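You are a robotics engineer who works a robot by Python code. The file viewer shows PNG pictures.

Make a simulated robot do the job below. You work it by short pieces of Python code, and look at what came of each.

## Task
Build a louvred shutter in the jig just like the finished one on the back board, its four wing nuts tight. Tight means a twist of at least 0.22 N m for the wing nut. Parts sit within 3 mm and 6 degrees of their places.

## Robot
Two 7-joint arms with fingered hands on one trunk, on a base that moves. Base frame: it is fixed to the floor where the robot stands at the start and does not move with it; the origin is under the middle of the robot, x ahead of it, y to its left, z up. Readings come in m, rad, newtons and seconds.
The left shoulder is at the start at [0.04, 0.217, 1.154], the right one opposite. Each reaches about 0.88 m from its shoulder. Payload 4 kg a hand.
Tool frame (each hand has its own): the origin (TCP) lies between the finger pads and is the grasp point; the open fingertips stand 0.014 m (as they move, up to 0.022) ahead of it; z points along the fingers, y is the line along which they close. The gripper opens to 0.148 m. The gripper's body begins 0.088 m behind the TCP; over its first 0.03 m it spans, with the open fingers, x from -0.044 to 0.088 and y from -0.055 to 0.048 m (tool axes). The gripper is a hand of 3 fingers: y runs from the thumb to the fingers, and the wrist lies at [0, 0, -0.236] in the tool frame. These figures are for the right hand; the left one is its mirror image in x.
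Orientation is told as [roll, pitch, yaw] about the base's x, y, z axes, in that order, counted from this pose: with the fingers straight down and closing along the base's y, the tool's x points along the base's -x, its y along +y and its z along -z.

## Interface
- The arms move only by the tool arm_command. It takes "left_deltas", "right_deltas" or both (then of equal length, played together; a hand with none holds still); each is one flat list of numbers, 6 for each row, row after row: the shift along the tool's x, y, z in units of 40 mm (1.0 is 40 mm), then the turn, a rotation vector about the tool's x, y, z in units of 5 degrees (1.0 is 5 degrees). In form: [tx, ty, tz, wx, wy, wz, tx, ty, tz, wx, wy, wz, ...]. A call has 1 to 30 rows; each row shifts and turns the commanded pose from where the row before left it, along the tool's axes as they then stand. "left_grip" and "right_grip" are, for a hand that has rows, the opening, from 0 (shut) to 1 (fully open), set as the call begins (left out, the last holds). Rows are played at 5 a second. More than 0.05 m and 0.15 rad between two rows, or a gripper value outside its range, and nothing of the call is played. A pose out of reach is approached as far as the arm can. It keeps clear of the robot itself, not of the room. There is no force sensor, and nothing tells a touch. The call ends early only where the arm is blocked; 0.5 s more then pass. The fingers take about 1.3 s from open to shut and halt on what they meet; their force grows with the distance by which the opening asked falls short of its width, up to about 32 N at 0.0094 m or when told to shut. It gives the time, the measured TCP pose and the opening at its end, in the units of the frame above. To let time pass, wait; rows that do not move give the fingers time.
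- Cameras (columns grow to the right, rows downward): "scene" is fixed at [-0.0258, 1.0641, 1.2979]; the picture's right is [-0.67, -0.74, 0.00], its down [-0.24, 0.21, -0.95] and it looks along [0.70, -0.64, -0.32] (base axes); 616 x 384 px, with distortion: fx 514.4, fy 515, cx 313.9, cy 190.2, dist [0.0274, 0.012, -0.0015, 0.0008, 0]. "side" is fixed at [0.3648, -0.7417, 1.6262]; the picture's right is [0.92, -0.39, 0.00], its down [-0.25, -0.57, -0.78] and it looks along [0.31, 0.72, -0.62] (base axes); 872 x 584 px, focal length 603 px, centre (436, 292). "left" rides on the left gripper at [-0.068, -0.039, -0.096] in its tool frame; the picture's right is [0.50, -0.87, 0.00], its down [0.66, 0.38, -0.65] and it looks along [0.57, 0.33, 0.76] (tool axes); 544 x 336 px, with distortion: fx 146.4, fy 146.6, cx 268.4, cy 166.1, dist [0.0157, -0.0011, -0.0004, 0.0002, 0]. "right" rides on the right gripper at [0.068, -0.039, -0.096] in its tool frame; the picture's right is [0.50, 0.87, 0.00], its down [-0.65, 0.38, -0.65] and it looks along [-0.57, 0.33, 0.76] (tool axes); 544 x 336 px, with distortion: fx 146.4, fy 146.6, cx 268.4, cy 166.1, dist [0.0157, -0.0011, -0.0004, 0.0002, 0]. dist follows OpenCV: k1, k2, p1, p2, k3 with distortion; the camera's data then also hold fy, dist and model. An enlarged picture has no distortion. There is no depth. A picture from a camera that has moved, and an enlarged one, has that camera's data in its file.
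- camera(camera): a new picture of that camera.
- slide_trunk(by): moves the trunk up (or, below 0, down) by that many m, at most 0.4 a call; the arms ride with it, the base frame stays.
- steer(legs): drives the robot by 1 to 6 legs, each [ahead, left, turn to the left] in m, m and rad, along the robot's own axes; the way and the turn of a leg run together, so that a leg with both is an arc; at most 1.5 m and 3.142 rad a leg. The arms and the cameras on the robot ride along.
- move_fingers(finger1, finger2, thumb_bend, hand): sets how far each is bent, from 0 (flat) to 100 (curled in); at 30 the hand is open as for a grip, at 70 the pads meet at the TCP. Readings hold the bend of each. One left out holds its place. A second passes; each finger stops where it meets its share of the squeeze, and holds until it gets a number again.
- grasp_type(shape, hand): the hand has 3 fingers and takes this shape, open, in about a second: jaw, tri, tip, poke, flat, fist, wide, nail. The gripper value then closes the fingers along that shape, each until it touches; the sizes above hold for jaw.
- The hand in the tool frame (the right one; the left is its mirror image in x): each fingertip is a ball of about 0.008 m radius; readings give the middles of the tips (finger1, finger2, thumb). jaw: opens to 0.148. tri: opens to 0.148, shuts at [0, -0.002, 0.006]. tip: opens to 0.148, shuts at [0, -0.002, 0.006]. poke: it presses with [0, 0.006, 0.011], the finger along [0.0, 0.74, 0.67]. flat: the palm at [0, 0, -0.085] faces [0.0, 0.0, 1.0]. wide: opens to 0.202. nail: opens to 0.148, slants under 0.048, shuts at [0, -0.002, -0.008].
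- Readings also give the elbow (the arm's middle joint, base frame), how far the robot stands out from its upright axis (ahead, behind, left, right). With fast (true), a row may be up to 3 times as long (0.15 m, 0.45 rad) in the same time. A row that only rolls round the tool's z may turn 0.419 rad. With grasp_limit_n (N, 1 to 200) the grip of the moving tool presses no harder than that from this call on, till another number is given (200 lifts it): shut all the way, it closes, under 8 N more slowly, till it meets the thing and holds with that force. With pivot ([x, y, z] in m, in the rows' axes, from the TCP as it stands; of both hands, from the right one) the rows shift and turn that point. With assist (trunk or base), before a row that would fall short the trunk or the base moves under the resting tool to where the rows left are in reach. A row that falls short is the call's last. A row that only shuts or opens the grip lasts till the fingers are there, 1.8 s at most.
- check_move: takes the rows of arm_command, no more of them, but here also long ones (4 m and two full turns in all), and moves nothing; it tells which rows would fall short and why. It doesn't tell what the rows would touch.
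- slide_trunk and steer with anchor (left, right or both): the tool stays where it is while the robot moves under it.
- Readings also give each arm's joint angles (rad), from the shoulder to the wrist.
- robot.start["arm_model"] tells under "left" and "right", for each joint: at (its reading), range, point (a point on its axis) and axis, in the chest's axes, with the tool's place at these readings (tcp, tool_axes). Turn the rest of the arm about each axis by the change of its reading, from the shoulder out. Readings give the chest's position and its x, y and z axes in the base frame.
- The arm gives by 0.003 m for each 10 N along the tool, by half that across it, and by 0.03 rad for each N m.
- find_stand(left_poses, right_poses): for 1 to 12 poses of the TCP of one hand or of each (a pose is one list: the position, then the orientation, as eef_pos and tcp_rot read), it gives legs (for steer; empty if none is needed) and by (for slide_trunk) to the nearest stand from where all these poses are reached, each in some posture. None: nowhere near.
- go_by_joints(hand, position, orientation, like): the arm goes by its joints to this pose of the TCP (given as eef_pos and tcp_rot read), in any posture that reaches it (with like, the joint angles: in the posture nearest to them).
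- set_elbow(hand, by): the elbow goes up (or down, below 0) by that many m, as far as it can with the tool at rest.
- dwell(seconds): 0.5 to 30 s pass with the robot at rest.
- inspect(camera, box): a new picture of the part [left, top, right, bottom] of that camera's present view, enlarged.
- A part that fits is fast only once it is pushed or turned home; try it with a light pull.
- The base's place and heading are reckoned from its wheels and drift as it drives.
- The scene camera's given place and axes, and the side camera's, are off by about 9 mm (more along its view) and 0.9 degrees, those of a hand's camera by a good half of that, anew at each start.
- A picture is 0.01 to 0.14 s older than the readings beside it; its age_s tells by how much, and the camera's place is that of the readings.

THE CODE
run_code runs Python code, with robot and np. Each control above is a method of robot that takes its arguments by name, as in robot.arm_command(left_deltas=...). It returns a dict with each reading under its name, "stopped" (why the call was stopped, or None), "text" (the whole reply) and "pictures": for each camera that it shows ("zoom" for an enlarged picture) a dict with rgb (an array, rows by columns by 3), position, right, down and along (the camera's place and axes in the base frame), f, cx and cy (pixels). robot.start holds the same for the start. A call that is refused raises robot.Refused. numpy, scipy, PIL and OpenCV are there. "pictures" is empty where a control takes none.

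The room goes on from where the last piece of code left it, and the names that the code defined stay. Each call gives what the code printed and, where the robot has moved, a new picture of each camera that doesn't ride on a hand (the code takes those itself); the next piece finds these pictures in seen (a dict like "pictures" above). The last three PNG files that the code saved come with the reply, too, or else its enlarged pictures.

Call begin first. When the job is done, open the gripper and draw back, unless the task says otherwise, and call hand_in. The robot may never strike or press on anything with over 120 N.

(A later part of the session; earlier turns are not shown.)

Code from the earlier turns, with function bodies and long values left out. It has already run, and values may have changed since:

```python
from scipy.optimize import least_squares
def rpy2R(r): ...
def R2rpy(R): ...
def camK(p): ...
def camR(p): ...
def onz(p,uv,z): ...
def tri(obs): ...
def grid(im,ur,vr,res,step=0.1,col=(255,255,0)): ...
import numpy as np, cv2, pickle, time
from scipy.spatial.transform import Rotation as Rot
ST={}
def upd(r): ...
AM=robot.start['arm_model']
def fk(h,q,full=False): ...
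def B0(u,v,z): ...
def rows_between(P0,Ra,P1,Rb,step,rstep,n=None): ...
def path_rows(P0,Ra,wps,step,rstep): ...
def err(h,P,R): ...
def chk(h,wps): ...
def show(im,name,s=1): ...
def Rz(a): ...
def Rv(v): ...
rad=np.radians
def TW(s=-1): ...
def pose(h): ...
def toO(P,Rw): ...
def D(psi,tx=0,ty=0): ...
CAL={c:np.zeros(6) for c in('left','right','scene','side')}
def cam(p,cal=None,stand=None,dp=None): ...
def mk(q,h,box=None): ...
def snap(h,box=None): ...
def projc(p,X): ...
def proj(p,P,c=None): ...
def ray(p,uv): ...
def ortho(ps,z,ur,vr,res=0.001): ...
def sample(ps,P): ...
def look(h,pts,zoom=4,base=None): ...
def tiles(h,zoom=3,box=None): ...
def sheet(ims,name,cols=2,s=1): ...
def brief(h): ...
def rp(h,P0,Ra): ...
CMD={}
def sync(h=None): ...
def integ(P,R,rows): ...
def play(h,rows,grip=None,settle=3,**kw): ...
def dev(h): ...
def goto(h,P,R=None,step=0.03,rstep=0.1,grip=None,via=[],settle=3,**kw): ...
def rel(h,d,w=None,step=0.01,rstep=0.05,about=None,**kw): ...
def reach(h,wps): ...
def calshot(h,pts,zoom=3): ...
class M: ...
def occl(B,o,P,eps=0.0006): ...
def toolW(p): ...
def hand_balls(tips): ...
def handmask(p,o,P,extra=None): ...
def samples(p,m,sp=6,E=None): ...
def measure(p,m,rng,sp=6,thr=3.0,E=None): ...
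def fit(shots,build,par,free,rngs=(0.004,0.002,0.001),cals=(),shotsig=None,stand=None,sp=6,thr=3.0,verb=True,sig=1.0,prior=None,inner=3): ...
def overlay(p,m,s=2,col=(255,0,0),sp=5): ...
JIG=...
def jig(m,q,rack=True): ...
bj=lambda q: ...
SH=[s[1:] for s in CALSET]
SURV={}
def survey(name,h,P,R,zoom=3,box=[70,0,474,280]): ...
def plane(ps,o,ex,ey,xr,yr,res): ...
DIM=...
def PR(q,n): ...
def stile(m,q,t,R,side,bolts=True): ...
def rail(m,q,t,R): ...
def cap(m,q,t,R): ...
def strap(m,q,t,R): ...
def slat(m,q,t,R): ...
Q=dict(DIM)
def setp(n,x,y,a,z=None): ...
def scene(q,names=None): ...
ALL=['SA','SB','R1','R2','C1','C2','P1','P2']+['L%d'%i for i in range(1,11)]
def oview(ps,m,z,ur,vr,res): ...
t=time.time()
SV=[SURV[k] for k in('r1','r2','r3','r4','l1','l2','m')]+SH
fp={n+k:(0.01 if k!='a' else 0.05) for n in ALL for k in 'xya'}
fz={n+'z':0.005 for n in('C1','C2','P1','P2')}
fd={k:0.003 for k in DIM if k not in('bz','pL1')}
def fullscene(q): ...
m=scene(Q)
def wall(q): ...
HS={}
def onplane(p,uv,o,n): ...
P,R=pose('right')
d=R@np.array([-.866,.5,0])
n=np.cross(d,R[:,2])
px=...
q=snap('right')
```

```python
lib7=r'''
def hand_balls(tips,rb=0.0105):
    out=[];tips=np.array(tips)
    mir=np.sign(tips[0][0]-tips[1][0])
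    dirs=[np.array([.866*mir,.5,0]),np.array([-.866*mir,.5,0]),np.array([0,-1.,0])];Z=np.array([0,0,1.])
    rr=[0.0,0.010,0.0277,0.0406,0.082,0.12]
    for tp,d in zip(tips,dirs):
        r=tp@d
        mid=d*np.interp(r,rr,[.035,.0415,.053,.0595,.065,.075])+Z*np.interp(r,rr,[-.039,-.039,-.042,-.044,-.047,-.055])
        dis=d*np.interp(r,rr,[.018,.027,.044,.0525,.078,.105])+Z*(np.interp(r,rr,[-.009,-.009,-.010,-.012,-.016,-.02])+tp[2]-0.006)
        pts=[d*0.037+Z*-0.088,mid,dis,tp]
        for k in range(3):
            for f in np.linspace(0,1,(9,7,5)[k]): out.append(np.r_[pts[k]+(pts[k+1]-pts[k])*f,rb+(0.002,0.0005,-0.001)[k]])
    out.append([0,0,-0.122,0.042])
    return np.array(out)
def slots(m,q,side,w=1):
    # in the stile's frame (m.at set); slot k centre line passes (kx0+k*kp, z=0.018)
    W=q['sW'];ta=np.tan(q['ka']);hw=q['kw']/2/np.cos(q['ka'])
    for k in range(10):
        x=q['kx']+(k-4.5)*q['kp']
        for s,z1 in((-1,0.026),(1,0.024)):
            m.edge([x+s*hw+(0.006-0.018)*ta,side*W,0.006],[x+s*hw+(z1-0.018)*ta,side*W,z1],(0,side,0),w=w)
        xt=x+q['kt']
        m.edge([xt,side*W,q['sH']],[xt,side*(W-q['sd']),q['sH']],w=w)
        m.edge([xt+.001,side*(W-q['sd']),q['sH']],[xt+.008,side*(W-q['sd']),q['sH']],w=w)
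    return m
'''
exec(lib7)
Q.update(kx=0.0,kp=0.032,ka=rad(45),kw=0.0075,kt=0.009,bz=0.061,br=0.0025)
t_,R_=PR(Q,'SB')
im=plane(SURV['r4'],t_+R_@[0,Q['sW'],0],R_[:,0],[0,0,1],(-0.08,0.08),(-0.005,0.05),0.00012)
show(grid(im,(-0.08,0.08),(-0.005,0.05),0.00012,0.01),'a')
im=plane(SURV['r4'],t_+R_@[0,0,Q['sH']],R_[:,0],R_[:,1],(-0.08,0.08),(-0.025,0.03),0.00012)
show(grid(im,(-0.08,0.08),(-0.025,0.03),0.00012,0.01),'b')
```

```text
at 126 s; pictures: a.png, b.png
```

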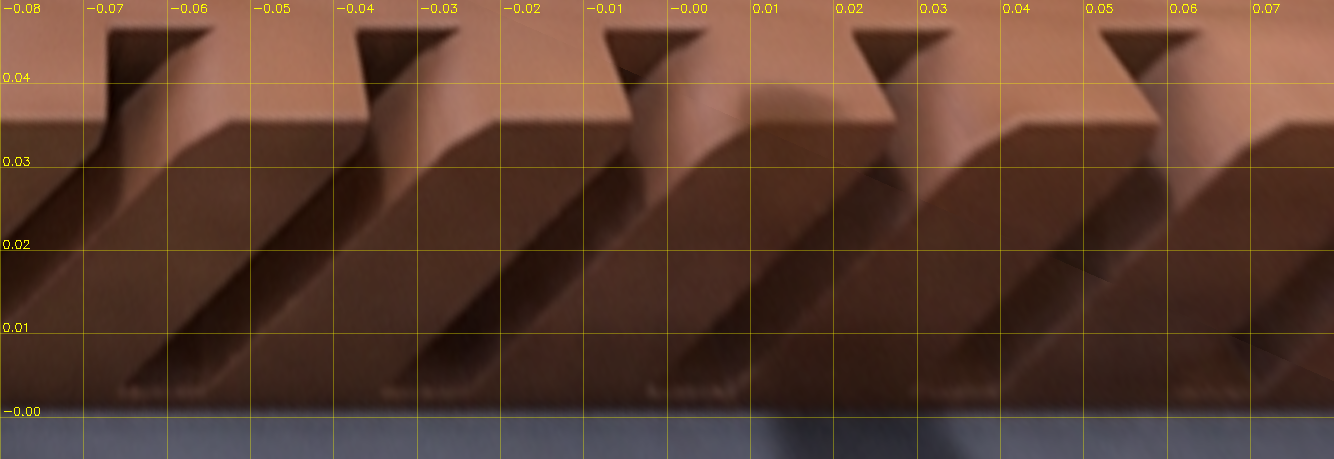

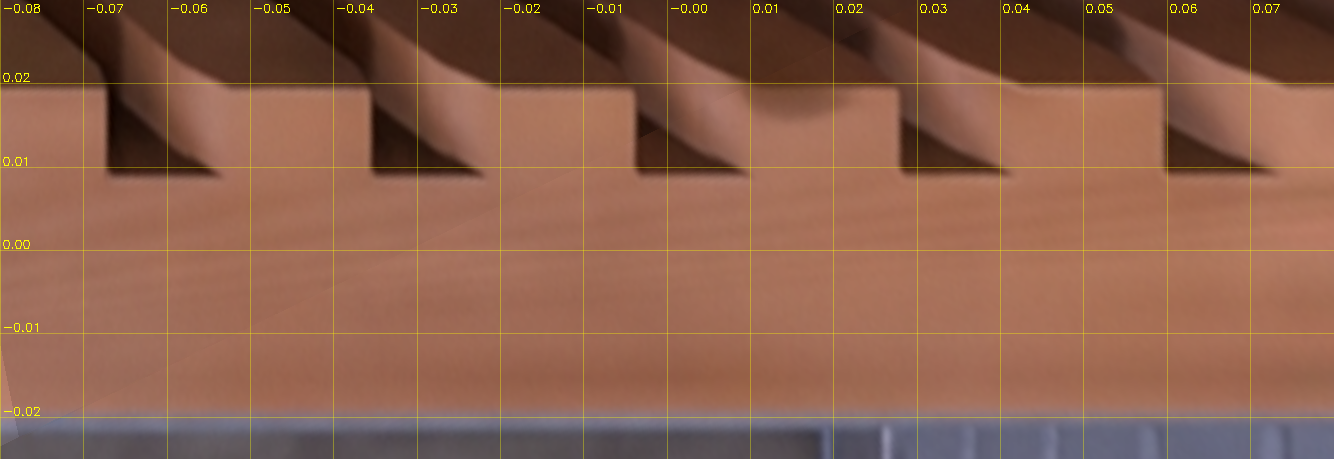

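```python
Q.update(kx=0.0008,kp=0.0318,kt=0.011,sd=0.0106)
def sbm(q):
    m=scene(q,['R1','SB']);return slots(m,q,1)
fit([SURV[k] for k in('r1','r3','r4')],sbm,Q,dict(kx=.002,kp=.001,ka=.03,kw=.001,kt=.002,sd=.002,bx=.002,br=.001,sL=.001,sB=.001),rngs=(0.0015,0.001,0.0007),thr=1.5)
goto('left',[-0.25,0.58,1.06],D(300))
def opening(w): return ((w+0.016)*4/3-0.016)/0.148
def yoff(w): return (w+0.016)/6
t_,R_=PR(Q,'SB')
Rg=D(360+np.degrees(Q['SBa'])-90)
G=t_+R_@[0.005,0,0.022+0.006]+Rg[:,1]*yoff(0.04)
print(G,opening(0.04),opening(0.054))
wps=[([0.3,0.6,1.05],D(260)),([0.5,0.64,1.02],D(330)),(G+[0,0,0.09],Rg)]
print(reach('right',wps+[(G,Rg)]))
goto('right',*wps[-1],via=wps[:-1],grip=opening(0.056),settle=4)
brief('right');print(dev('right'))
T=tiles('right',3,[90,0,454,230])
show(oview(T,sbm(Q),0.885,(0.45,0.68),(0.42,0.95),0.0005),'a')
```

```text
n 2570 med|r| mm 0.14 kx=0.0014(0.1) kp=0.0317(0.0) ka=0.7858(6.6) kw=0.0068(0.1) kt=0.0107(0.1) sd=0.0107(0.1) bx=0.1994(0.1) br=0.0019(0.1) sL=0.2210(0.2) sB=0.1776(0.2)
[0.6042 0.6797 0.8787] 0.39639639639639646 0.5225225225225226
(False, 'right hand would fall short: row 11 (row 11: joint 1 at its end (1 is at the shoulder); short by 0.032 m and 0.0 rad; another posture of the arm reaches the last pose; with assist the robot looks for a place from which the rows are in reach)')
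right [0.6044 0.679  0.9706] y [ 1.     -0.0074  0.002 ] z [ 0.002  0.005 -1.   ] open 0.0793 q [-1.133, 2.234, 0.698, 0.785, -1.524, 1.686, -2.363]
(array([ 0.2, -0.7,  1.9]), array([ 5., -2., -3.]))
at 137 s; pictures: scene, side, a.png
```

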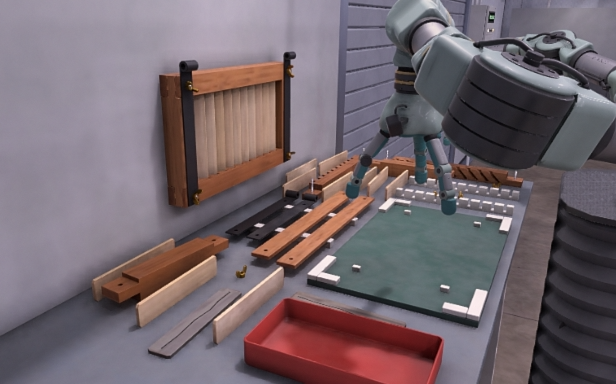

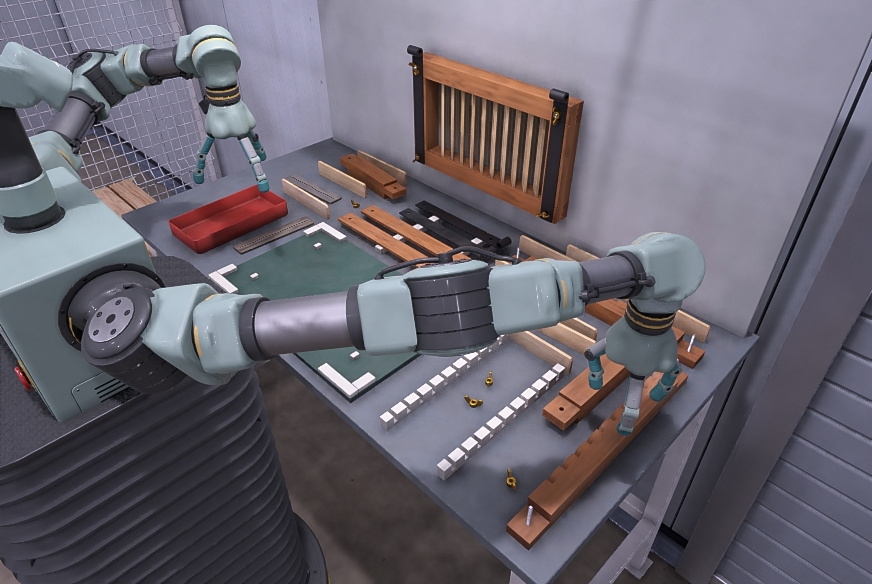

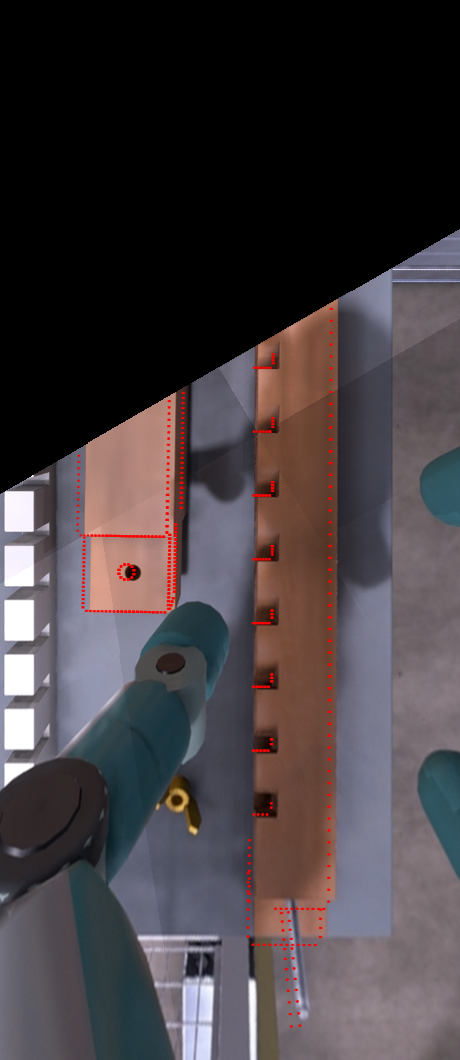

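```python
def rack2(m,q=JIG):
    m.at([0,0.6,0])
    for i in range(1,10):
        y=q['ry']+(i-5)*q['rp'];h=(q['rp']-q['rg'])/2
        m.box([q['rx2']-q['rw']/2,y-h,q['z0']],[q['rx2']+q['rw']/2,y+h,q['rz']],'t')
    return m
JIG['rx2']=0.4476
fit([SURV[k] for k in('r1','r3','r4')]+SH[:10],lambda q:rack2(M(),q),JIG,dict(rx2=0.01),rngs=(0.004,0.002,0.001))
upd(robot.dwell(seconds=1));brief('right');print(dev('right'))
T2=tiles('right',3,[90,0,454,230])
full=lambda q:rack2(jig(slots(scene(q,['R1','SB']),q,1),JIG))
for TT in(T,T2):
    fit([TT],full,Q,{},rngs=(0.005,0.003,0.002,0.001),shotsig=(0.003,0.005));print(TT[0]['dp']*1000,TT[0]['age_s'])
show(oview(T2,full(Q),0.885,(0.35,0.68),(0.42,0.85),0.0005),'a')
for k in SURV: print(k,np.round(SURV[k][0]['dp']*1000,1))
```

```text
n 972 med|r| mm 0.34 rx2=0.4504(0.0)
right [0.6044 0.6789 0.9706] y [ 1.     -0.0074  0.002 ] z [ 0.002  0.005 -1.   ] open 0.0793 q [-1.133, 2.234, 0.698, 0.785, -1.525, 1.686, -2.361]
(array([ 0.2, -0.8,  1.9]), array([ 5., -2., -3.]))
n 1059 med|r| mm 0.23 
[-4.5708 -1.4145 -0.6081  6.0935 -6.8116  0.7098] 0.031
n 1058 med|r| mm 0.22 
[-4.4035 -1.3563 -0.6129  6.3934 -6.4126  0.7235] 0.027
r1 [-0.6 -0.4 -0.  -1.1 -0.5 -0.3]
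r2 [-0.2  0.2  0.4 -0.9  1.   1.3]
r3 [ 0.6 -1.2  0.2 -0.3 -0.5  0.9]
r4 [-0.3 -0.5 -1.3  1.   0.4  2.1]
l1 [-0.3 -0.2  0.4 -0.1  0.1  0.8]
l2 [-0.4  0.5  0.1 -0.4 -0.4 -0.1]
m [ 0.1  0.2 -1.  -0.7 -0.2 -0.3]
at 138 s; pictures: scene, side, a.png
```

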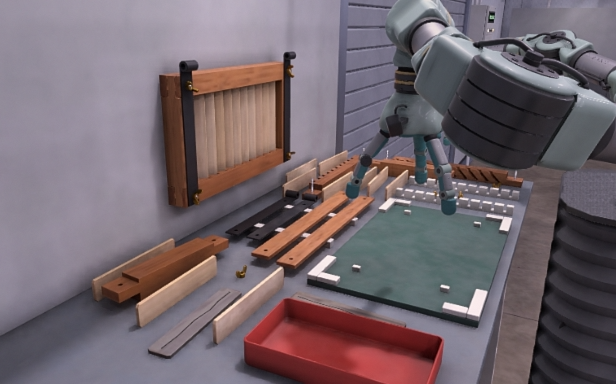

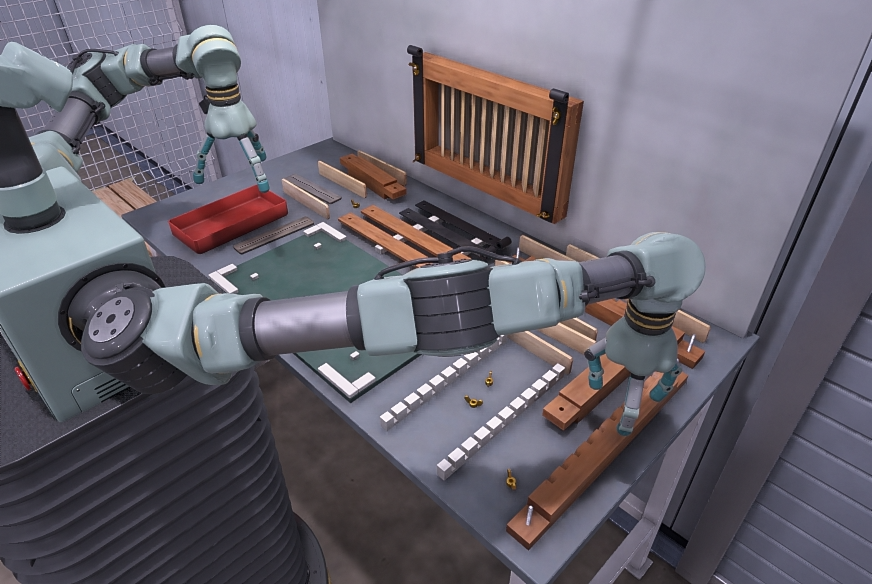

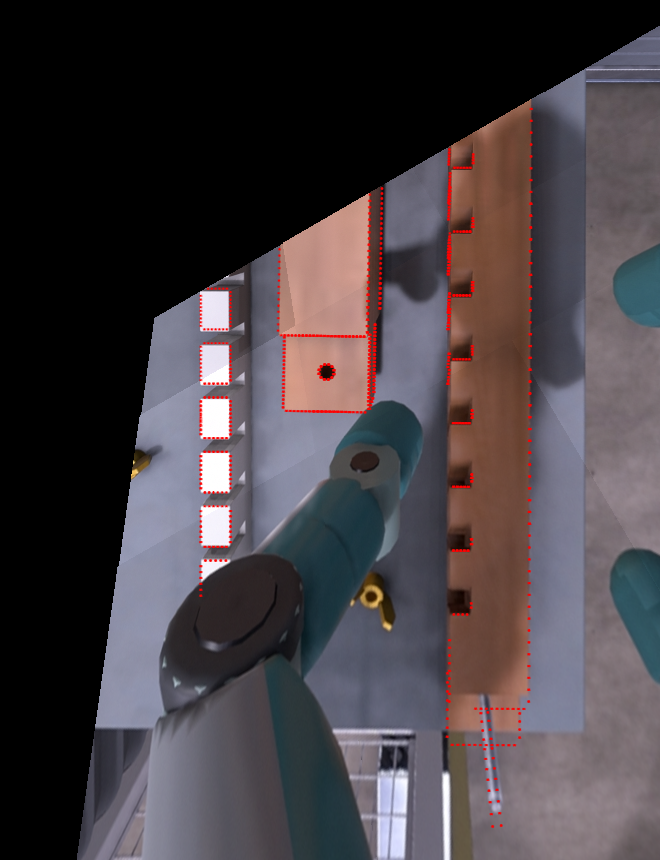

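```python
Q.update({'J'+k:v for k,v in JIG.items()})
def JJ(q): return {k:q['J'+k] for k in JIG}
def everything(q):
    m=scene(q);m.at(*PR(q,'SB'));slots(m,q,1);J=JJ(q);jig(m,J);rack2(m,J);return m
Q['SBy']+=0.002;Q['kx']-=0.002;Q['sL']=0.22;Q['sB']=0.177;Q['bx']=0.198;Q['L8a']=rad(-.7)
for p in T2:p['dp']=None
SV2=SV+[T2]
fj={'J'+k:0.003 for k in JIG if k not in('z0','x','y','a')};fj.update(Jx=.003,Jy=.003,Ja=.005)
fk_=dict(kx=.002,kp=.001,kw=.001,kt=.002)
t=time.time()
fit(SV2,everything,Q,{**fp,**fz,**fd,**fj,**fk_},rngs=(0.003,0.003,0.002,0.0015,0.001),sp=8,thr=2.5,inner=2,shotsig=(0.0005,0.001),cals=('left','right'))
print(time.time()-t,CAL)
for s in SV2: print(s[0]['cam'],np.round(s[0]['dp']*1000,1))
show(oview(T2,everything(Q),0.885,(0.35,0.68),(0.42,0.85),0.0005),'a')
```

```text
n 25066 med|r| mm 0.11 SAx=0.3901(0.2) SAy=0.9529(0.2) SAa=3.1521(0.6) SBx=0.5965(0.2) SBy=0.6779(0.1) SBa=1.5674(0.4) R1x=0.5163(0.2) R1y=0.7754(0.1) R1a=1.5532(0.4) R2x=-0.3327(0.2) R2y=0.9791(0.3) R2a=-0.1167(0.9) C1x=-0.0049(0.1) C1y=0.8022(0.1) C1a=0.0001(0.3) C2x=0.0051(0.1) C2y=0.8643(0.1) C2a=-0.0001(0.3) P1x=-0.0179(0.2) P1y=0.9243(0.2) P1a=-0.0001(0.6) P2x=-0.0179(0.2) P2y=0.9782(0.3) P2a=-0.0005(0.9) L1x=0.3635(0.2) L1y=0.7681(0.1) L1a=0.0006(0.5) L2x=0.3702(0.2) L2y=0.8265(0.1) L2a=0.0638(0.6) L3x=0.3523(0.2) L3y=0.8618(0.1) L3a=0.0010(0.7) L4x=0.2668(0.2) L4y=0.9073(0.1) L4a=-0.0129(1.1) L5x=0.2474(0.2) L5y=1.0152(0.2) L5a=-0.0006(2.3) L6x=0.4945(0.3) L6y=1.0214(0.2) L6a=-0.0496(2.1) L7x=0.3451(0.2) L7y=1.0597(0.3) L7a=0.0063(2.4) L8x=-0.3656(0.2) L8y=0.7901(0.2) L8a=-0.0362(1.6) L9x=-0.3839(0.3) L9y=0.9171(0.2) L9a=0.0090(1.2) L10x=-0.3592(0.3) L10y=1.0358(0.3) L10a=0.0075(2.7) C1z=0.8653(0.5) C2z=0.8653(0.5) P1z=0.8653(2.3) P2z=0.8653(2.3) z0=0.8495(0.5) sL=0.2198(0.1) sW=0.0199(0.0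) sH=0.0351(0.1) tH=0.0172(0.1) sB=0.1759(0.2) bx=0.1981(0.2) br=0.0019(0.1) sd=0.0107(0.1) rL=0.1300(0.1) rW=0.0214(0.0) rB=0.0893(0.1) rH=0.0430(0.1) rt0=0.0176(0.2) rt1=0.0351(0.1) ry=0.1102(0.1) hr=0.0039(0.0) cL=0.2200(0.1) cW=0.0199(0.0) cH=0.0072(0.1) cx_=0.1982(0.1) chr=0.0038(0.0) pL0=0.1279(0.2) pW=0.0161(0.1) pH=0.0031(2.3) ph=0.1101(0.1) phr=0.0038(0.0) lL=0.0990(0.1) lT=0.0030(0.0) lH=0.0389(0.1) Jzt=0.8699(0.5) Jzb=0.8627(0.5) Jzs=0.8700(0.5) JL=0.2209(0.1) JW=0.1307(0.1) Jbw=0.0192(0.0) Jbl=0.0898(0.1) Jsl=0.0385(0.0) Jsx=0.1691(0.1) Jsy=0.0893(0.1) Jsw=0.0097(0.1) Jsd=0.0151(0.1) Jrx=0.3202(0.1) Jrz=0.8726(0.5) Jrp=0.0290(0.0) Jrg=0.0074(0.0) Jrw=0.0157(0.0) Jry=0.0055(0.0) Jrx2=0.4503(0.2) Jx=0.0001(0.1) Jy=0.6000(0.1) Ja=0.0001(0.2) kx=-0.0011(0.2) kp=0.0320(0.0) kw=0.0069(0.1) kt=0.0103(0.1)
34.807730197906494 {'left': array([-0.0006,  0.0042,  0.0078, -0.0005, -0.0066,  0.0006]), 'right': array([ 0.0008,  0.0019,  0.0003,  0.0008,  0.0002, -0.0078]), 'scene': array([0., 0., 0., 0., 0., 0.]), 'side': array([0., 0., 0., 0., 0., 0.])}
right [-0.2 -0.6  1.1 -1.8 -1.4  0.2]
right [-0.3  0.7  0.7 -1.4  0.8  1.4]
right [ 1.2 -0.9  0.5 -0.7 -1.2  0.8]
right [-0.6 -0.2 -1.  -0.1 -1.1  0.9]
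left [-0.3 -0.3  0.7 -0.1  0.6  0.8]
left [-0.2  0.3  0.1 -0.1 -0.4 -0.1]
left [ 0.7  0.  -0.8 -0.9 -0.9 -1.3]
right [-0.6 -0.6 -0.7 -1.1  0.9  0.1]
right [-0.4 -0.6  0.8 -0.7  0.4 -0.9]
right [-0.1  0.1  0.5  0.3 -0.4  0.7]
right [ 0.1  1.7  0.3  1.5  1.2 -0.6]
right [ 1.3  0.1 -0.2  0.8  1.2 -0.4]
right [-0.1 -0.3 -0.1 -0.1 -0.2 -1.4]
right [-0.4 -0.1 -0.5  0.2  0.6  0.1]
right [ 0.1  0.  -0.3  0.2 -0.1  0.9]
right [ 0.7  0.2  0.1  0.  -0.7 -0.7]
right [-0.  -0.5 -0.4 -0.4 -0.5 -0.4]
left [ 0.6  0.1 -0.   0.2 -0.6  0.5]
left [ 0.1  0.2 -0.6  0.7 -0.5 -0.3]
left [-0.8  0.5  0.7  0.4 -0.5  1.4]
left [-0.2  0.  -0.2 -0.7 -0.2 -0.2]
left [-0.5  0.1 -0.1 -0.7  0.8 -0. ]
left [ 0.8  0.8  0.1  0.1 -0.5 -0. ]
left [ 0.  -0.3 -0.4 -0.   0.5 -1.2]
left [ 0.1 -0.4 -0.3 -0.5  0.6 -0.1]
left [ 0.2 -0.7  0.4 -1.8 -0.5  0.6]
left [-0.   0.4  0.3  0.6 -0.4 -1.4]
left [-0.1 -0.2 -0.2 -0.1 -0.2  0.1]
left [-0.1 -0.6  0.2  0.3 -0.2  0.4]
right [-1.1  1.2 -0.6  0.2  1.8 -0.1]
at 138 s; pictures: a.png
```

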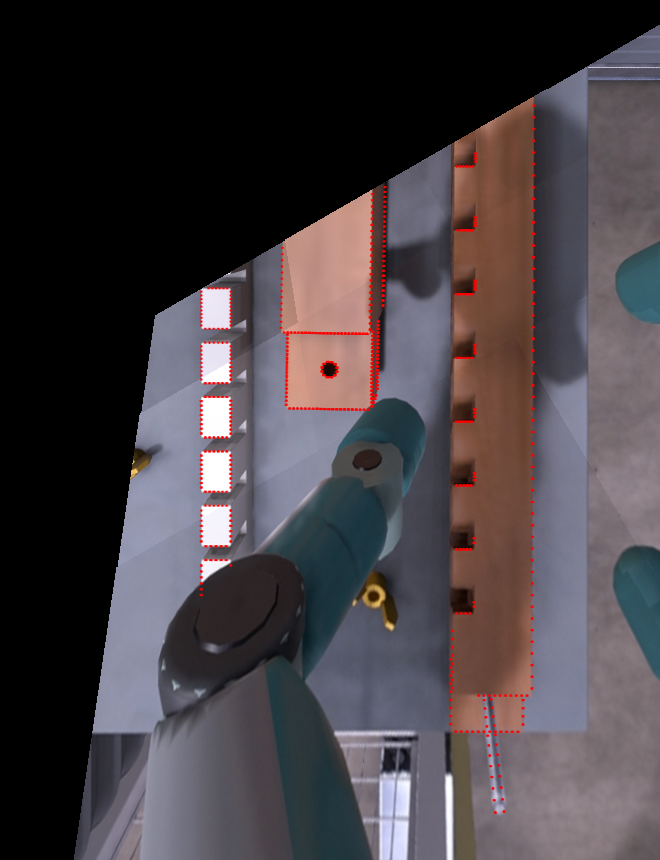

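```python
JIG.update(JJ(Q))
def chestW():
    R,t=TW();return R@np.array(ST['chest position'])+t,R@np.array(ST['chest axes']).T
def ik(h,P,R,q0,chest=None,wq=0.0):
    cp,cR=chestW() if chest is None else chest
    Pc=cR.T@(np.array(P)-cp);Rc=cR.T@R;rg=np.array(AM[h]['range']);mid=rg.mean(1);hw=(rg[:,1]-rg[:,0])/2
    def f(q):
        p,r=fk(h,q);return np.r_[(p-Pc)*100,Rot.from_matrix(r@Rc.T).as_rotvec()*30,((q-mid)/hw)**3*0.3,(q-q0)*wq]
    s=least_squares(f,np.clip(q0,rg[:,0]+.01,rg[:,1]-.01),bounds=(rg[:,0],rg[:,1]),max_nfev=60)
    p,r,pts,_=fk(h,s.x,True)
    return s.x,np.linalg.norm(p-Pc),cR@pts[3]+cp
print(chestW())
t_,R_=PR(Q,'SB')
Rg=D(360+np.degrees(Q['SBa'])-90)
G=t_+R_@[0.004,0,0.022+0.006]+Rg[:,1]*yoff(0.04)
for q0 in (ST['right_joint angles'],[1.7,0.8,1.3,1.5,2.2,2.2,-2]):
    print(ik('right',G,Rg,np.array(q0)))
    print(ik('right',[0.004,0.48,0.89],D(270),np.array(q0)))
r=upd(robot.slide_trunk(by=-0.07,anchor='both'));print(r['stopped']);brief('right');brief('left');print(dev('right'),dev('left'),chestW()[0])
print(reach('right',[(G,Rg),(G+[0,0,0.1],Rg),([0.3,0.58,0.98],D(315)),([0.004,0.48,0.98],D(270)),([0.004,0.48,0.89],D(270))]))
```

```text
(array([0.0081, 0.1526, 1.1549]), array([[ 0.0013, -1.    ,  0.0008],
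       [ 1.    ,  0.0013,  0.0043],
       [-0.0043,  0.0008,  1.    ]]))
(array([-1.1519,  2.4181,  0.005 ,  0.8957, -0.646 ,  1.1636, -2.3881]), np.float64(0.012774521213748733), array([0.4662, 0.4501, 1.2394]))
(array([-1.1519,  2.5656,  1.0773,  2.3833, -1.8301,  1.0966,  1.4235]), np.float64(0.10021406366595303), array([0.4014, 0.4866, 1.273 ]))
(array([ 1.1035,  0.7024, -0.0356,  0.6961,  2.5789,  2.397 , -3.002 ]), np.float64(7.117386761879189e-05), array([0.4596, 0.4507, 1.0563]))
(array([ 2.1551, -0.4014,  2.5656,  2.494 ,  1.3313,  1.3194, -2.2245]), np.float64(0.1745274167504247), array([0.0968, 0.4879, 1.3234]))
None
right [0.6046 0.6795 0.9711] y [ 1.     -0.0074  0.002 ] z [ 0.002  0.005 -1.   ] open 0.0793 q [-1.038, 2.299, 0.66, 0.66, -1.578, 1.883, -2.515]
left [-0.2484  0.579   1.0606] y [ 0.5006 -0.8657  0.001 ] z [ 0.004   0.0011 -1.    ] open 0.1478 q [2.04, 0.857, -1.513, 1.843, -2.046, 2.379, 0.691]
(array([ 0.4, -0.2,  2.4]), array([ 5., -2., -3.])) (array([ 1.6, -1. ,  0.6]), array([ 1.1, -4. ,  0.6])) [0.0093 0.1529 1.0851]
(False, 'right hand would fall short: row 7, 8, 9 (row 7: joint 1, 2 at its end (1 is at the shoulder); short by 0.022 m and 0.052 rad; another posture of the arm reaches the last pose; with assist the robot looks for a place from which the rows are in reach)')
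at 140 s; pictures: scene, side
```

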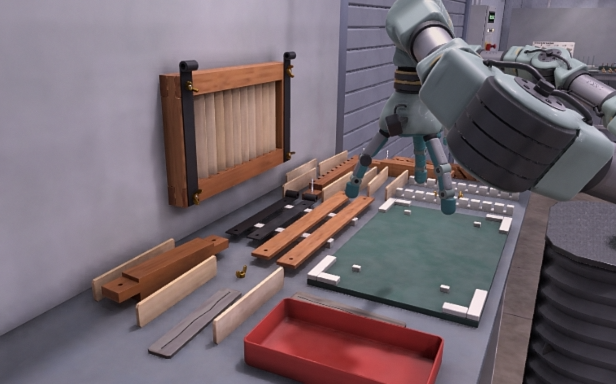

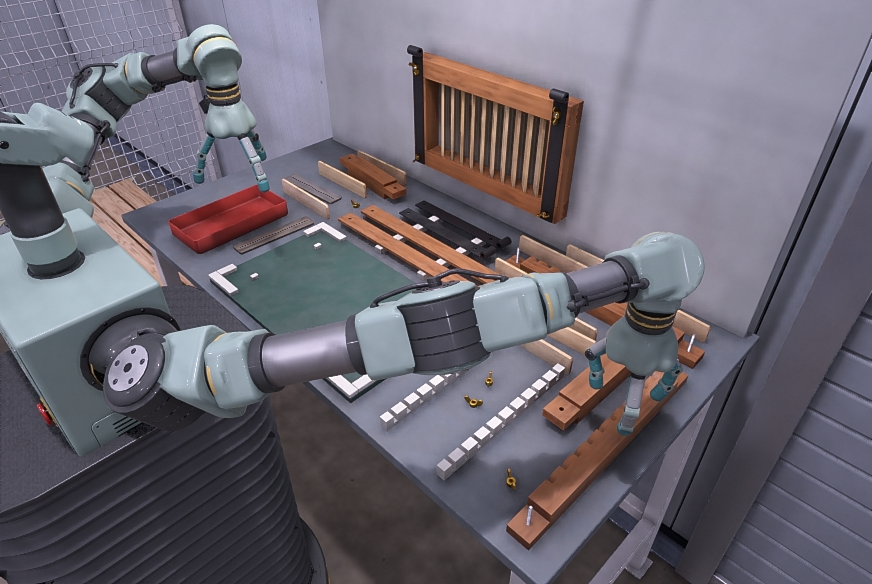

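```python
def ikall(h,P,R,n=40,chest=None,seed=0):
    rg=np.array(AM[h]['range']);rs=np.random.RandomState(seed);out=[]
    for i in range(n):
        q,e,el=ik(h,P,R,rg[:,0]+(rg[:,1]-rg[:,0])*rs.rand(7),chest)
        if e<0.001 and not any(np.abs(q-o[0]).max()<0.15 for o in out): out.append((q,el,np.minimum(q-rg[:,0],rg[:,1]-q).min()))
    return sorted(out,key=lambda o:-o[2])
for P,R in((G,Rg),([0.004,0.48,0.89],D(270))):
    for o in ikall('right',P,R): print(np.round(o[0],2),o[1],round(o[2],2))
    print()
```

```text
[ 1.62  0.34  1.56  0.72 -0.97 -1.95  1.15] [0.3774 0.5212 1.1033] 0.68
[ 1.52  0.96 -1.28  0.72  2.09 -2.11  2.04] [0.5073 0.4223 1.0812] 0.68
[ 1.74  0.96 -1.86  0.72 -1.98  1.87 -2.42] [0.5074 0.4202 1.1161] 0.59
[1.46 0.38 1.13 0.72 1.19 2.26 2.88] [0.3859 0.5169 1.0628] 0.13
[ 1.85  0.41  2.19  0.72  0.36  1.59 -3.  ] [0.3941 0.5053 1.1587] 0.01
[-1.14  2.56 -0.35  0.72 -2.63 -1.43  1.29] [0.4346 0.4727 1.1841] 0.0
[ 1.26  0.81 -0.38  0.72  2.77  2.54 -3.  ] [0.4815 0.4449 1.0326] 0.0
[-1.15  2.32  0.42  0.73  2.86 -1.55  1.65] [0.4845 0.4349 1.1656] 0.0

[ 1.82  0.21 -1.69  2.14  2.24 -1.66 -0.74] [0.2727 0.5414 1.1717] 0.37
[ 1.85  0.21 -1.72  2.14 -1.87  1.61  1.42] [0.2714 0.539  1.1815] 0.37
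at 140 s; pictures: none, as the robot has not moved
```

```python
def gbj(h,P,R,like):
    p,o=toO(P,R);r=upd(robot.go_by_joints(hand=h,position=p,orientation=o,like=[float(x) for x in like]))
    CMD[h]=(np.array(P,float),R)
    if r['stopped']: print('STOPPED',r['stopped']);sync(h)
    return r
goto('right',[0.55,0.40,1.08],D(300),via=[([0.59,0.66,1.06],D(350))])
brief('right')
q,e,el=ik('right',[0.55,0.42,1.08],D(300),np.array([2.2,1.2,-2,1.6,-1.9,2,-1]),wq=0.05);print(q,e,el)
r=gbj('right',[0.55,0.42,1.08],D(300),q);brief('right');print(dev('right'))
print(reach('right',[(G+[0,0,0.1],Rg),(G,Rg),(G+[0,0,0.1],Rg),([0.3,0.58,0.98],D(315)),([0.004,0.48,0.98],D(270)),([0.004,0.48,0.89],D(270))]))
```

```text
right [0.5506 0.3989 1.0785] y [ 0.498  -0.8672 -0.001 ] z [ 0.0047  0.0039 -1.    ] open 0.0794 q [0.602, 1.958, -0.182, 1.815, -2.082, 2.452, -1.304]
[ 2.9671  1.3626 -2.4534  1.68   -2.5702  2.8623 -1.5488] 0.045373108292474255 [0.5778 0.2258 1.1738]
right [0.5504 0.4199 1.0803] y [ 0.498  -0.8672  0.001 ] z [ 0.004   0.0011 -1.    ] open 0.0794 q [0.449, 1.979, -0.084, 1.765, -2.005, 2.363, -1.258]
(array([ 0.4, -0.1,  0.3]), array([ 1.1, -4. , -2.4]))
(False, 'right hand would fall short: row 10, 11, 12 (row 10: joint 1, 2 at its end (1 is at the shoulder); short by 0.022 m and 0.052 rad; another posture of the arm reaches the last pose; with assist the robot looks for a place from which the rows are in reach)')
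at 145 s; pictures: scene, side
```

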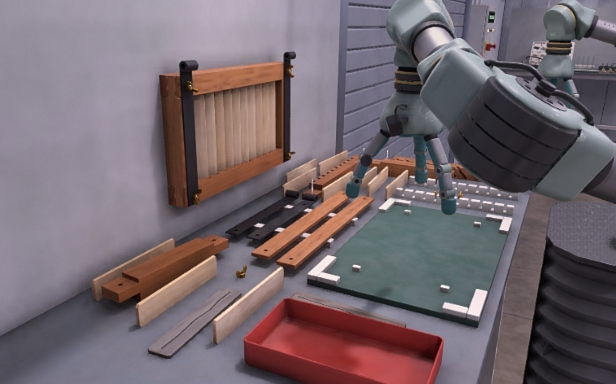

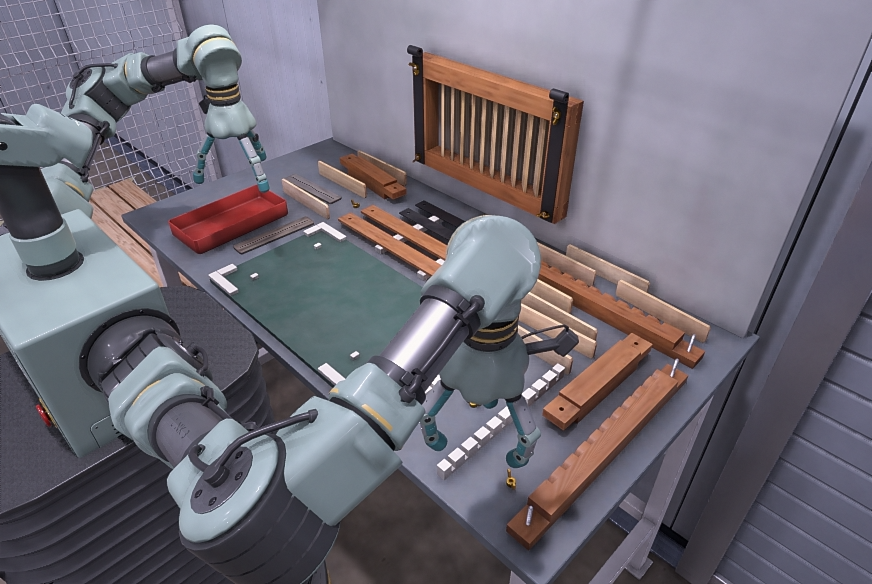

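```python
def jpath(h,q1,n=8):
    q0=np.array(ST[h+'_joint angles']);cp,cR=chestW()
    for f in np.linspace(0,1,n):
        p,r,pts,_=fk(h,q0+(np.array(q1)-q0)*f,True);print(' tcp',cR@p+cp,'z',(cR@r)[:,2],'elbow',cR@pts[3]+cp)
P,R=[0.40,0.60,1.03],D(310)
q,e,el=ik('right',P,R,np.array([1.9,0.9,-1.7,1.6,-1.9,2,-1]),wq=0.05);print(q,e,el)
jpath('right',q)
```

```text
[ 2.2004  1.0452 -1.8882  1.6532 -2.0381  2.2276 -0.901 ] 1.4731485172848635e-05 [0.5267 0.3601 1.1986]
 tcp [0.5496 0.4161 1.082 ] z [ 0.0043  0.0057 -1.    ] elbow [0.561  0.1514 1.225 ]
 tcp [0.5524 0.4202 1.0333] z [-0.1422  0.0318 -0.9893] elbow [0.5791 0.1505 1.1701]
 tcp [0.5351 0.4437 0.992 ] z [-0.2598  0.0363 -0.965 ] elbow [0.5888 0.1727 1.1238]
 tcp [0.5039 0.4792 0.9661] z [-0.3297  0.0175 -0.9439] elbow [0.5902 0.2121 1.0947]
 tcp [0.4667 0.518  0.9586] z [-0.3393 -0.0134 -0.9406] elbow [0.5839 0.26   1.088 ]
 tcp [0.4322 0.5532 0.9682] z [-0.2835 -0.0367 -0.9583] elbow [0.5705 0.3067 1.1052]
 tcp [0.408  0.5811 0.9923] z [-0.1663 -0.0344 -0.9855] elbow [0.5511 0.3426 1.144 ]
 tcp [0.4  0.6  1.03] z [-0.  0. -1.] elbow [0.5267 0.3601 1.1986]
at 145 s; pictures: none, as the robot has not moved
```

```python
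P,R=[0.40,0.62,1.07],D(310)
q,e,el=ik('right',P,R,q,wq=0.05);print(q,e,el)
r=gbj('right',P,R,q);brief('right');print(dev('right'))
print(reach('right',[(G+[0,0,0.1],Rg),(G,Rg),(G+[0,0,0.1],Rg),([0.3,0.58,0.98],D(315)),([0.004,0.48,0.98],D(270)),([0.004,0.48,0.89],D(270))]))
```

```text
[ 2.2801  0.9473 -1.9548  1.4886 -2.0156  2.279  -1.0182] 1.7112380387616782e-05 [0.5053 0.3728 1.2288]
right [0.3984 0.6207 1.0703] y [ 0.6421 -0.7666  0.    ] z [-0.0023 -0.0019 -1.    ] open 0.0794 q [2.283, 0.958, -1.936, 1.504, -2.033, 2.302, -1.021]
(array([-1.6,  0.7,  0.3]), array([-1.9,  2.3, -0.9]))
(True, 'every row is in reach')
at 149 s; pictures: scene, side
```

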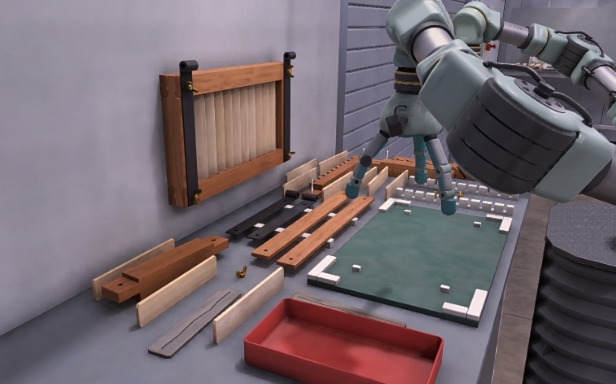

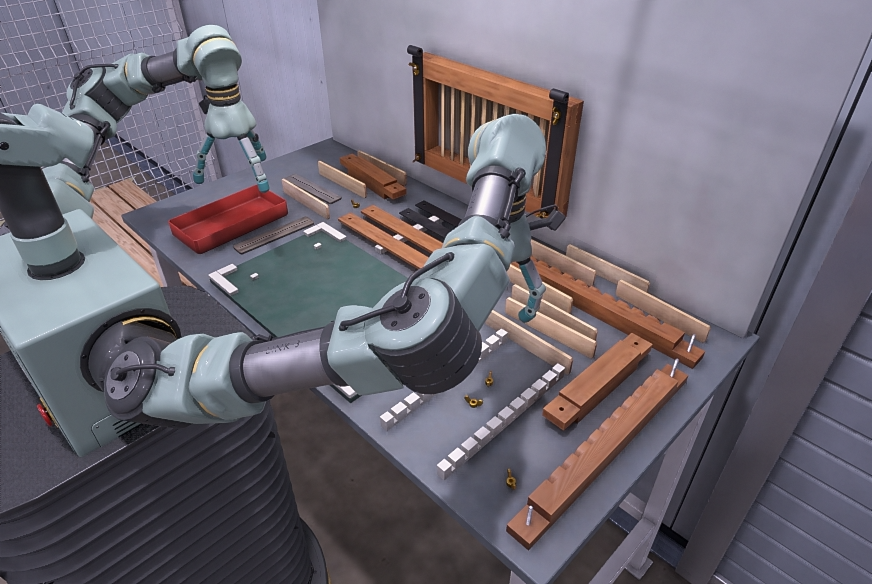

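```python
goto('right',G+[0,0,0.05],Rg,via=[(G+[0,0,0.12],Rg)],grip=opening(0.052),settle=3)
print(dev('right'))
goto('right',G,Rg,step=0.01)
brief('right');print(dev('right'),ST['right_fingertips'])
p=snap('right',[120,40,420,226]);show(overlay(p,everything(Q),2),'a')
q=snap('side',[540,340,720,500]);show(q,'b')
```

```text
(array([0.3, 0.6, 0.1]), array([-0., -1., -4.]))
right [0.6039 0.681  0.8763] y [ 1.     -0.0094  0.001 ] z [ 0.001 -0.    -1.   ] open 0.0742 q [1.822, 0.956, -2.047, 0.756, -1.84, 1.799, -2.374]
(array([-1.9, -0.8, -1.2]), array([-0., -1., -6.])) [[0.0389, 0.0223, 0.0056], [-0.0391, 0.0222, 0.0049], [-0.0003, -0.0446, 0.0056]]
at 154 s; pictures: scene, side, a.png, b.png
```

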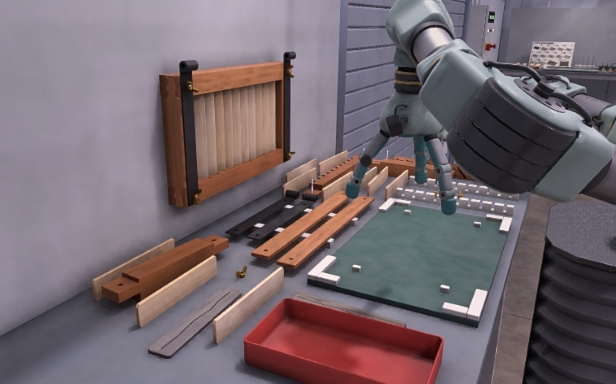

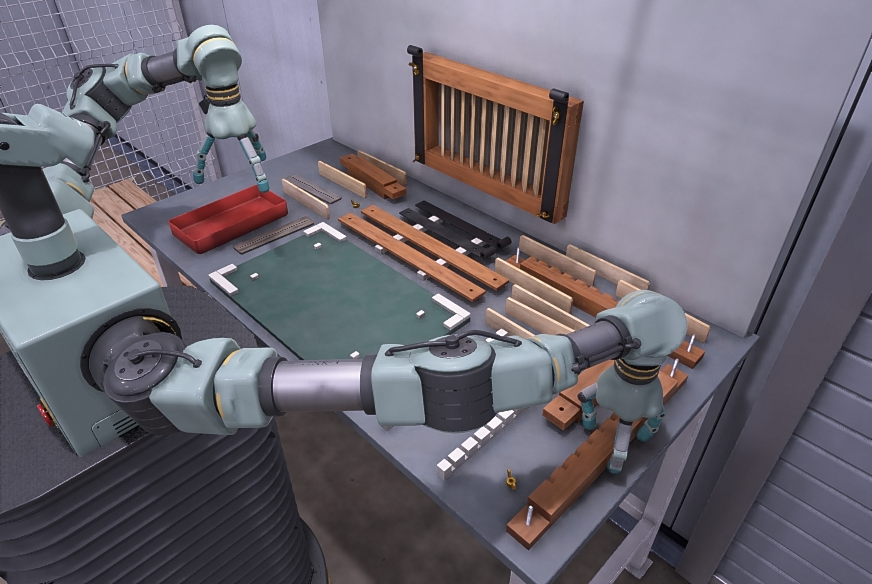

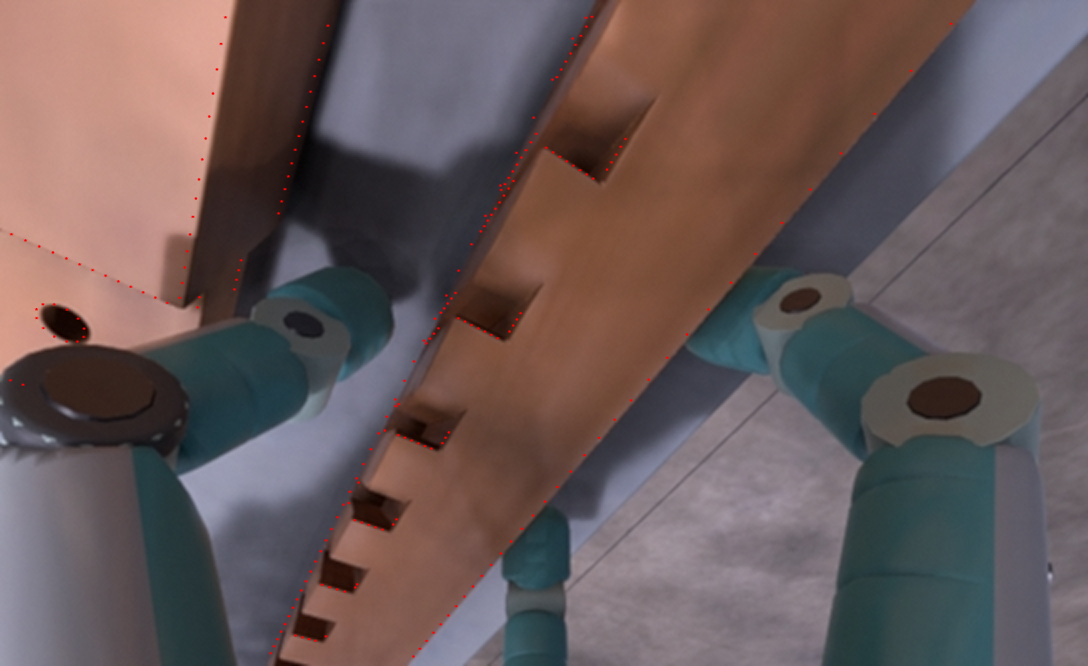

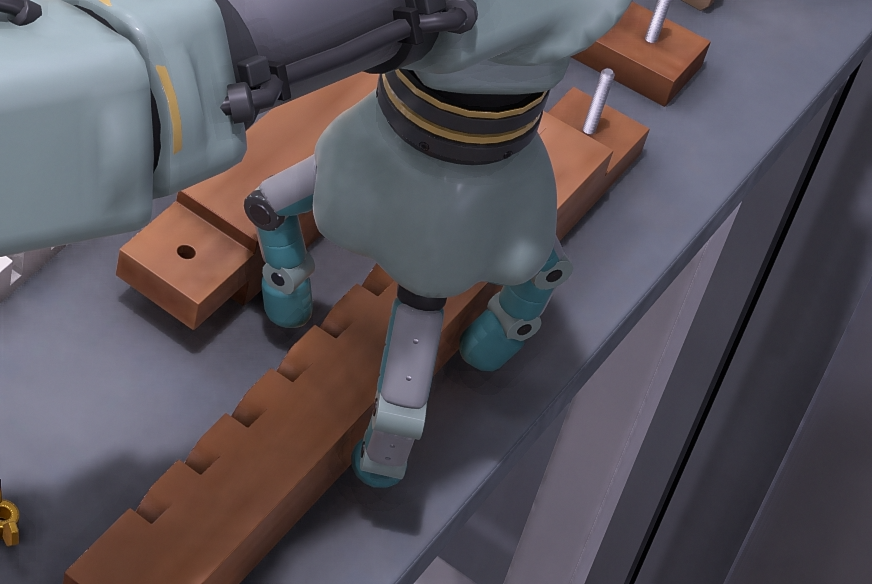

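```python
lib8=r'''
def partm(m,n,t,R,q=None):
    q=Q if q is None else q
    if n in('SA','SB'):
        s=1 if n=='SB' else -1
        stile(m,q,t,R,s);slots(m,q,s)
    else: {'R':rail,'C':cap,'P':strap,'L':slat}[n[0]](m,q,t,R)
    return m
def fitpart(n,shots,t0,R0_,sig=(0.005,0.005,0.005,0.03,0.03,0.03),rngs=(0.003,0.002,0.001,0.0007),bg=None,edges=True,verb=True,**kw):
    par=dict(x=0.,y=0.,z=0.,rx=0.,ry=0.,rz=0.)
    base=M() if bg is None else bg
    def b(q):
        m=M();m.B=list(base.B);m.E=list(base.E) if edges else []
        return partm(m,n,t0+R0_@[q['x'],q['y'],q['z']],R0_@Rv([q['rx'],q['ry'],q['rz']]))
    fit(shots,b,par,dict(zip(par,sig)),rngs=rngs,verb=verb,**kw)
    return t0+R0_@[par['x'],par['y'],par['z']],R0_@Rv([par['rx'],par['ry'],par['rz']])
def intool(T,t,R): return T[1].T@(t-T[0]),T[1].T@R
def fromtool(T,h): return T[0]+T[1]@h[0],T[1]@h[1]
def toolfor(t,R,h):
    Rt=R@h[1].T;return t-Rt@h[0],Rt
def grip(h,g,n=6,**kw):
    r=play(h,[[0]*6]*n,grip=g,settle=0,**kw);print('grip',ST[h+'_opening'],ST[h+'_fingertips'],*dev(h));return r
def rvd(R,Rr=np.eye(3)): return np.round(np.degrees(Rot.from_matrix(R@Rr.T).as_rotvec()),2)
def pview(ps,m,name,cols=3,s=1): sheet([overlay(p,m,s) for p in ps],name,cols)
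'''
exec(lib8)
rel('right',[0.0015,0.0005,0.0005],w=[0,0,0.004])
grip('right',0)
H0=intool(pose('right'),*PR(Q,'SB'))
rel('right',[0,0,0.03],step=0.006);print(ST['right_fingertips'],dev('right'))
T=tiles('right',3,[120,0,440,290])
t,R=fitpart('SB',[T],*fromtool(toolW(T[0]),H0))
HB=intool(toolW(T[0]),t,R);print(HB,rvd(R,PR(Q,'SB')[1]))
pview(T,partm(M(),'SB',t,R),'a',2)
```

```text
grip 0.0421 [[0.0021, 0.0096, 0.0022], [-0.0087, 0.0111, 0.0], [0.0, -0.0392, 0.0065]] [ 0.8  0.6 -0.6] [-2. -0.  0.]
[[0.0019, 0.0113, 0.0025], [-0.0087, 0.0111, 0.0], [0.0, -0.0392, 0.0065]] (array([-0.3, -0.7,  0.2]), array([0., 0., 0.]))
n 149 med|r| mm 0.03 x=0.0010(0.0) y=0.0025(0.1) z=-0.0000(0.1) rx=-0.0250(3.7) ry=-0.0410(0.9) rz=-0.0132(0.6)
(array([-0.004 , -0.0141,  0.028 ]), array([[ 0.9989,  0.0178, -0.0427],
       [ 0.0167, -0.9995, -0.0254],
       [-0.0431,  0.0247, -0.9988]])) [ 2.46 -1.44 -0.76]
at 161 s; pictures: scene, side, a.png
```

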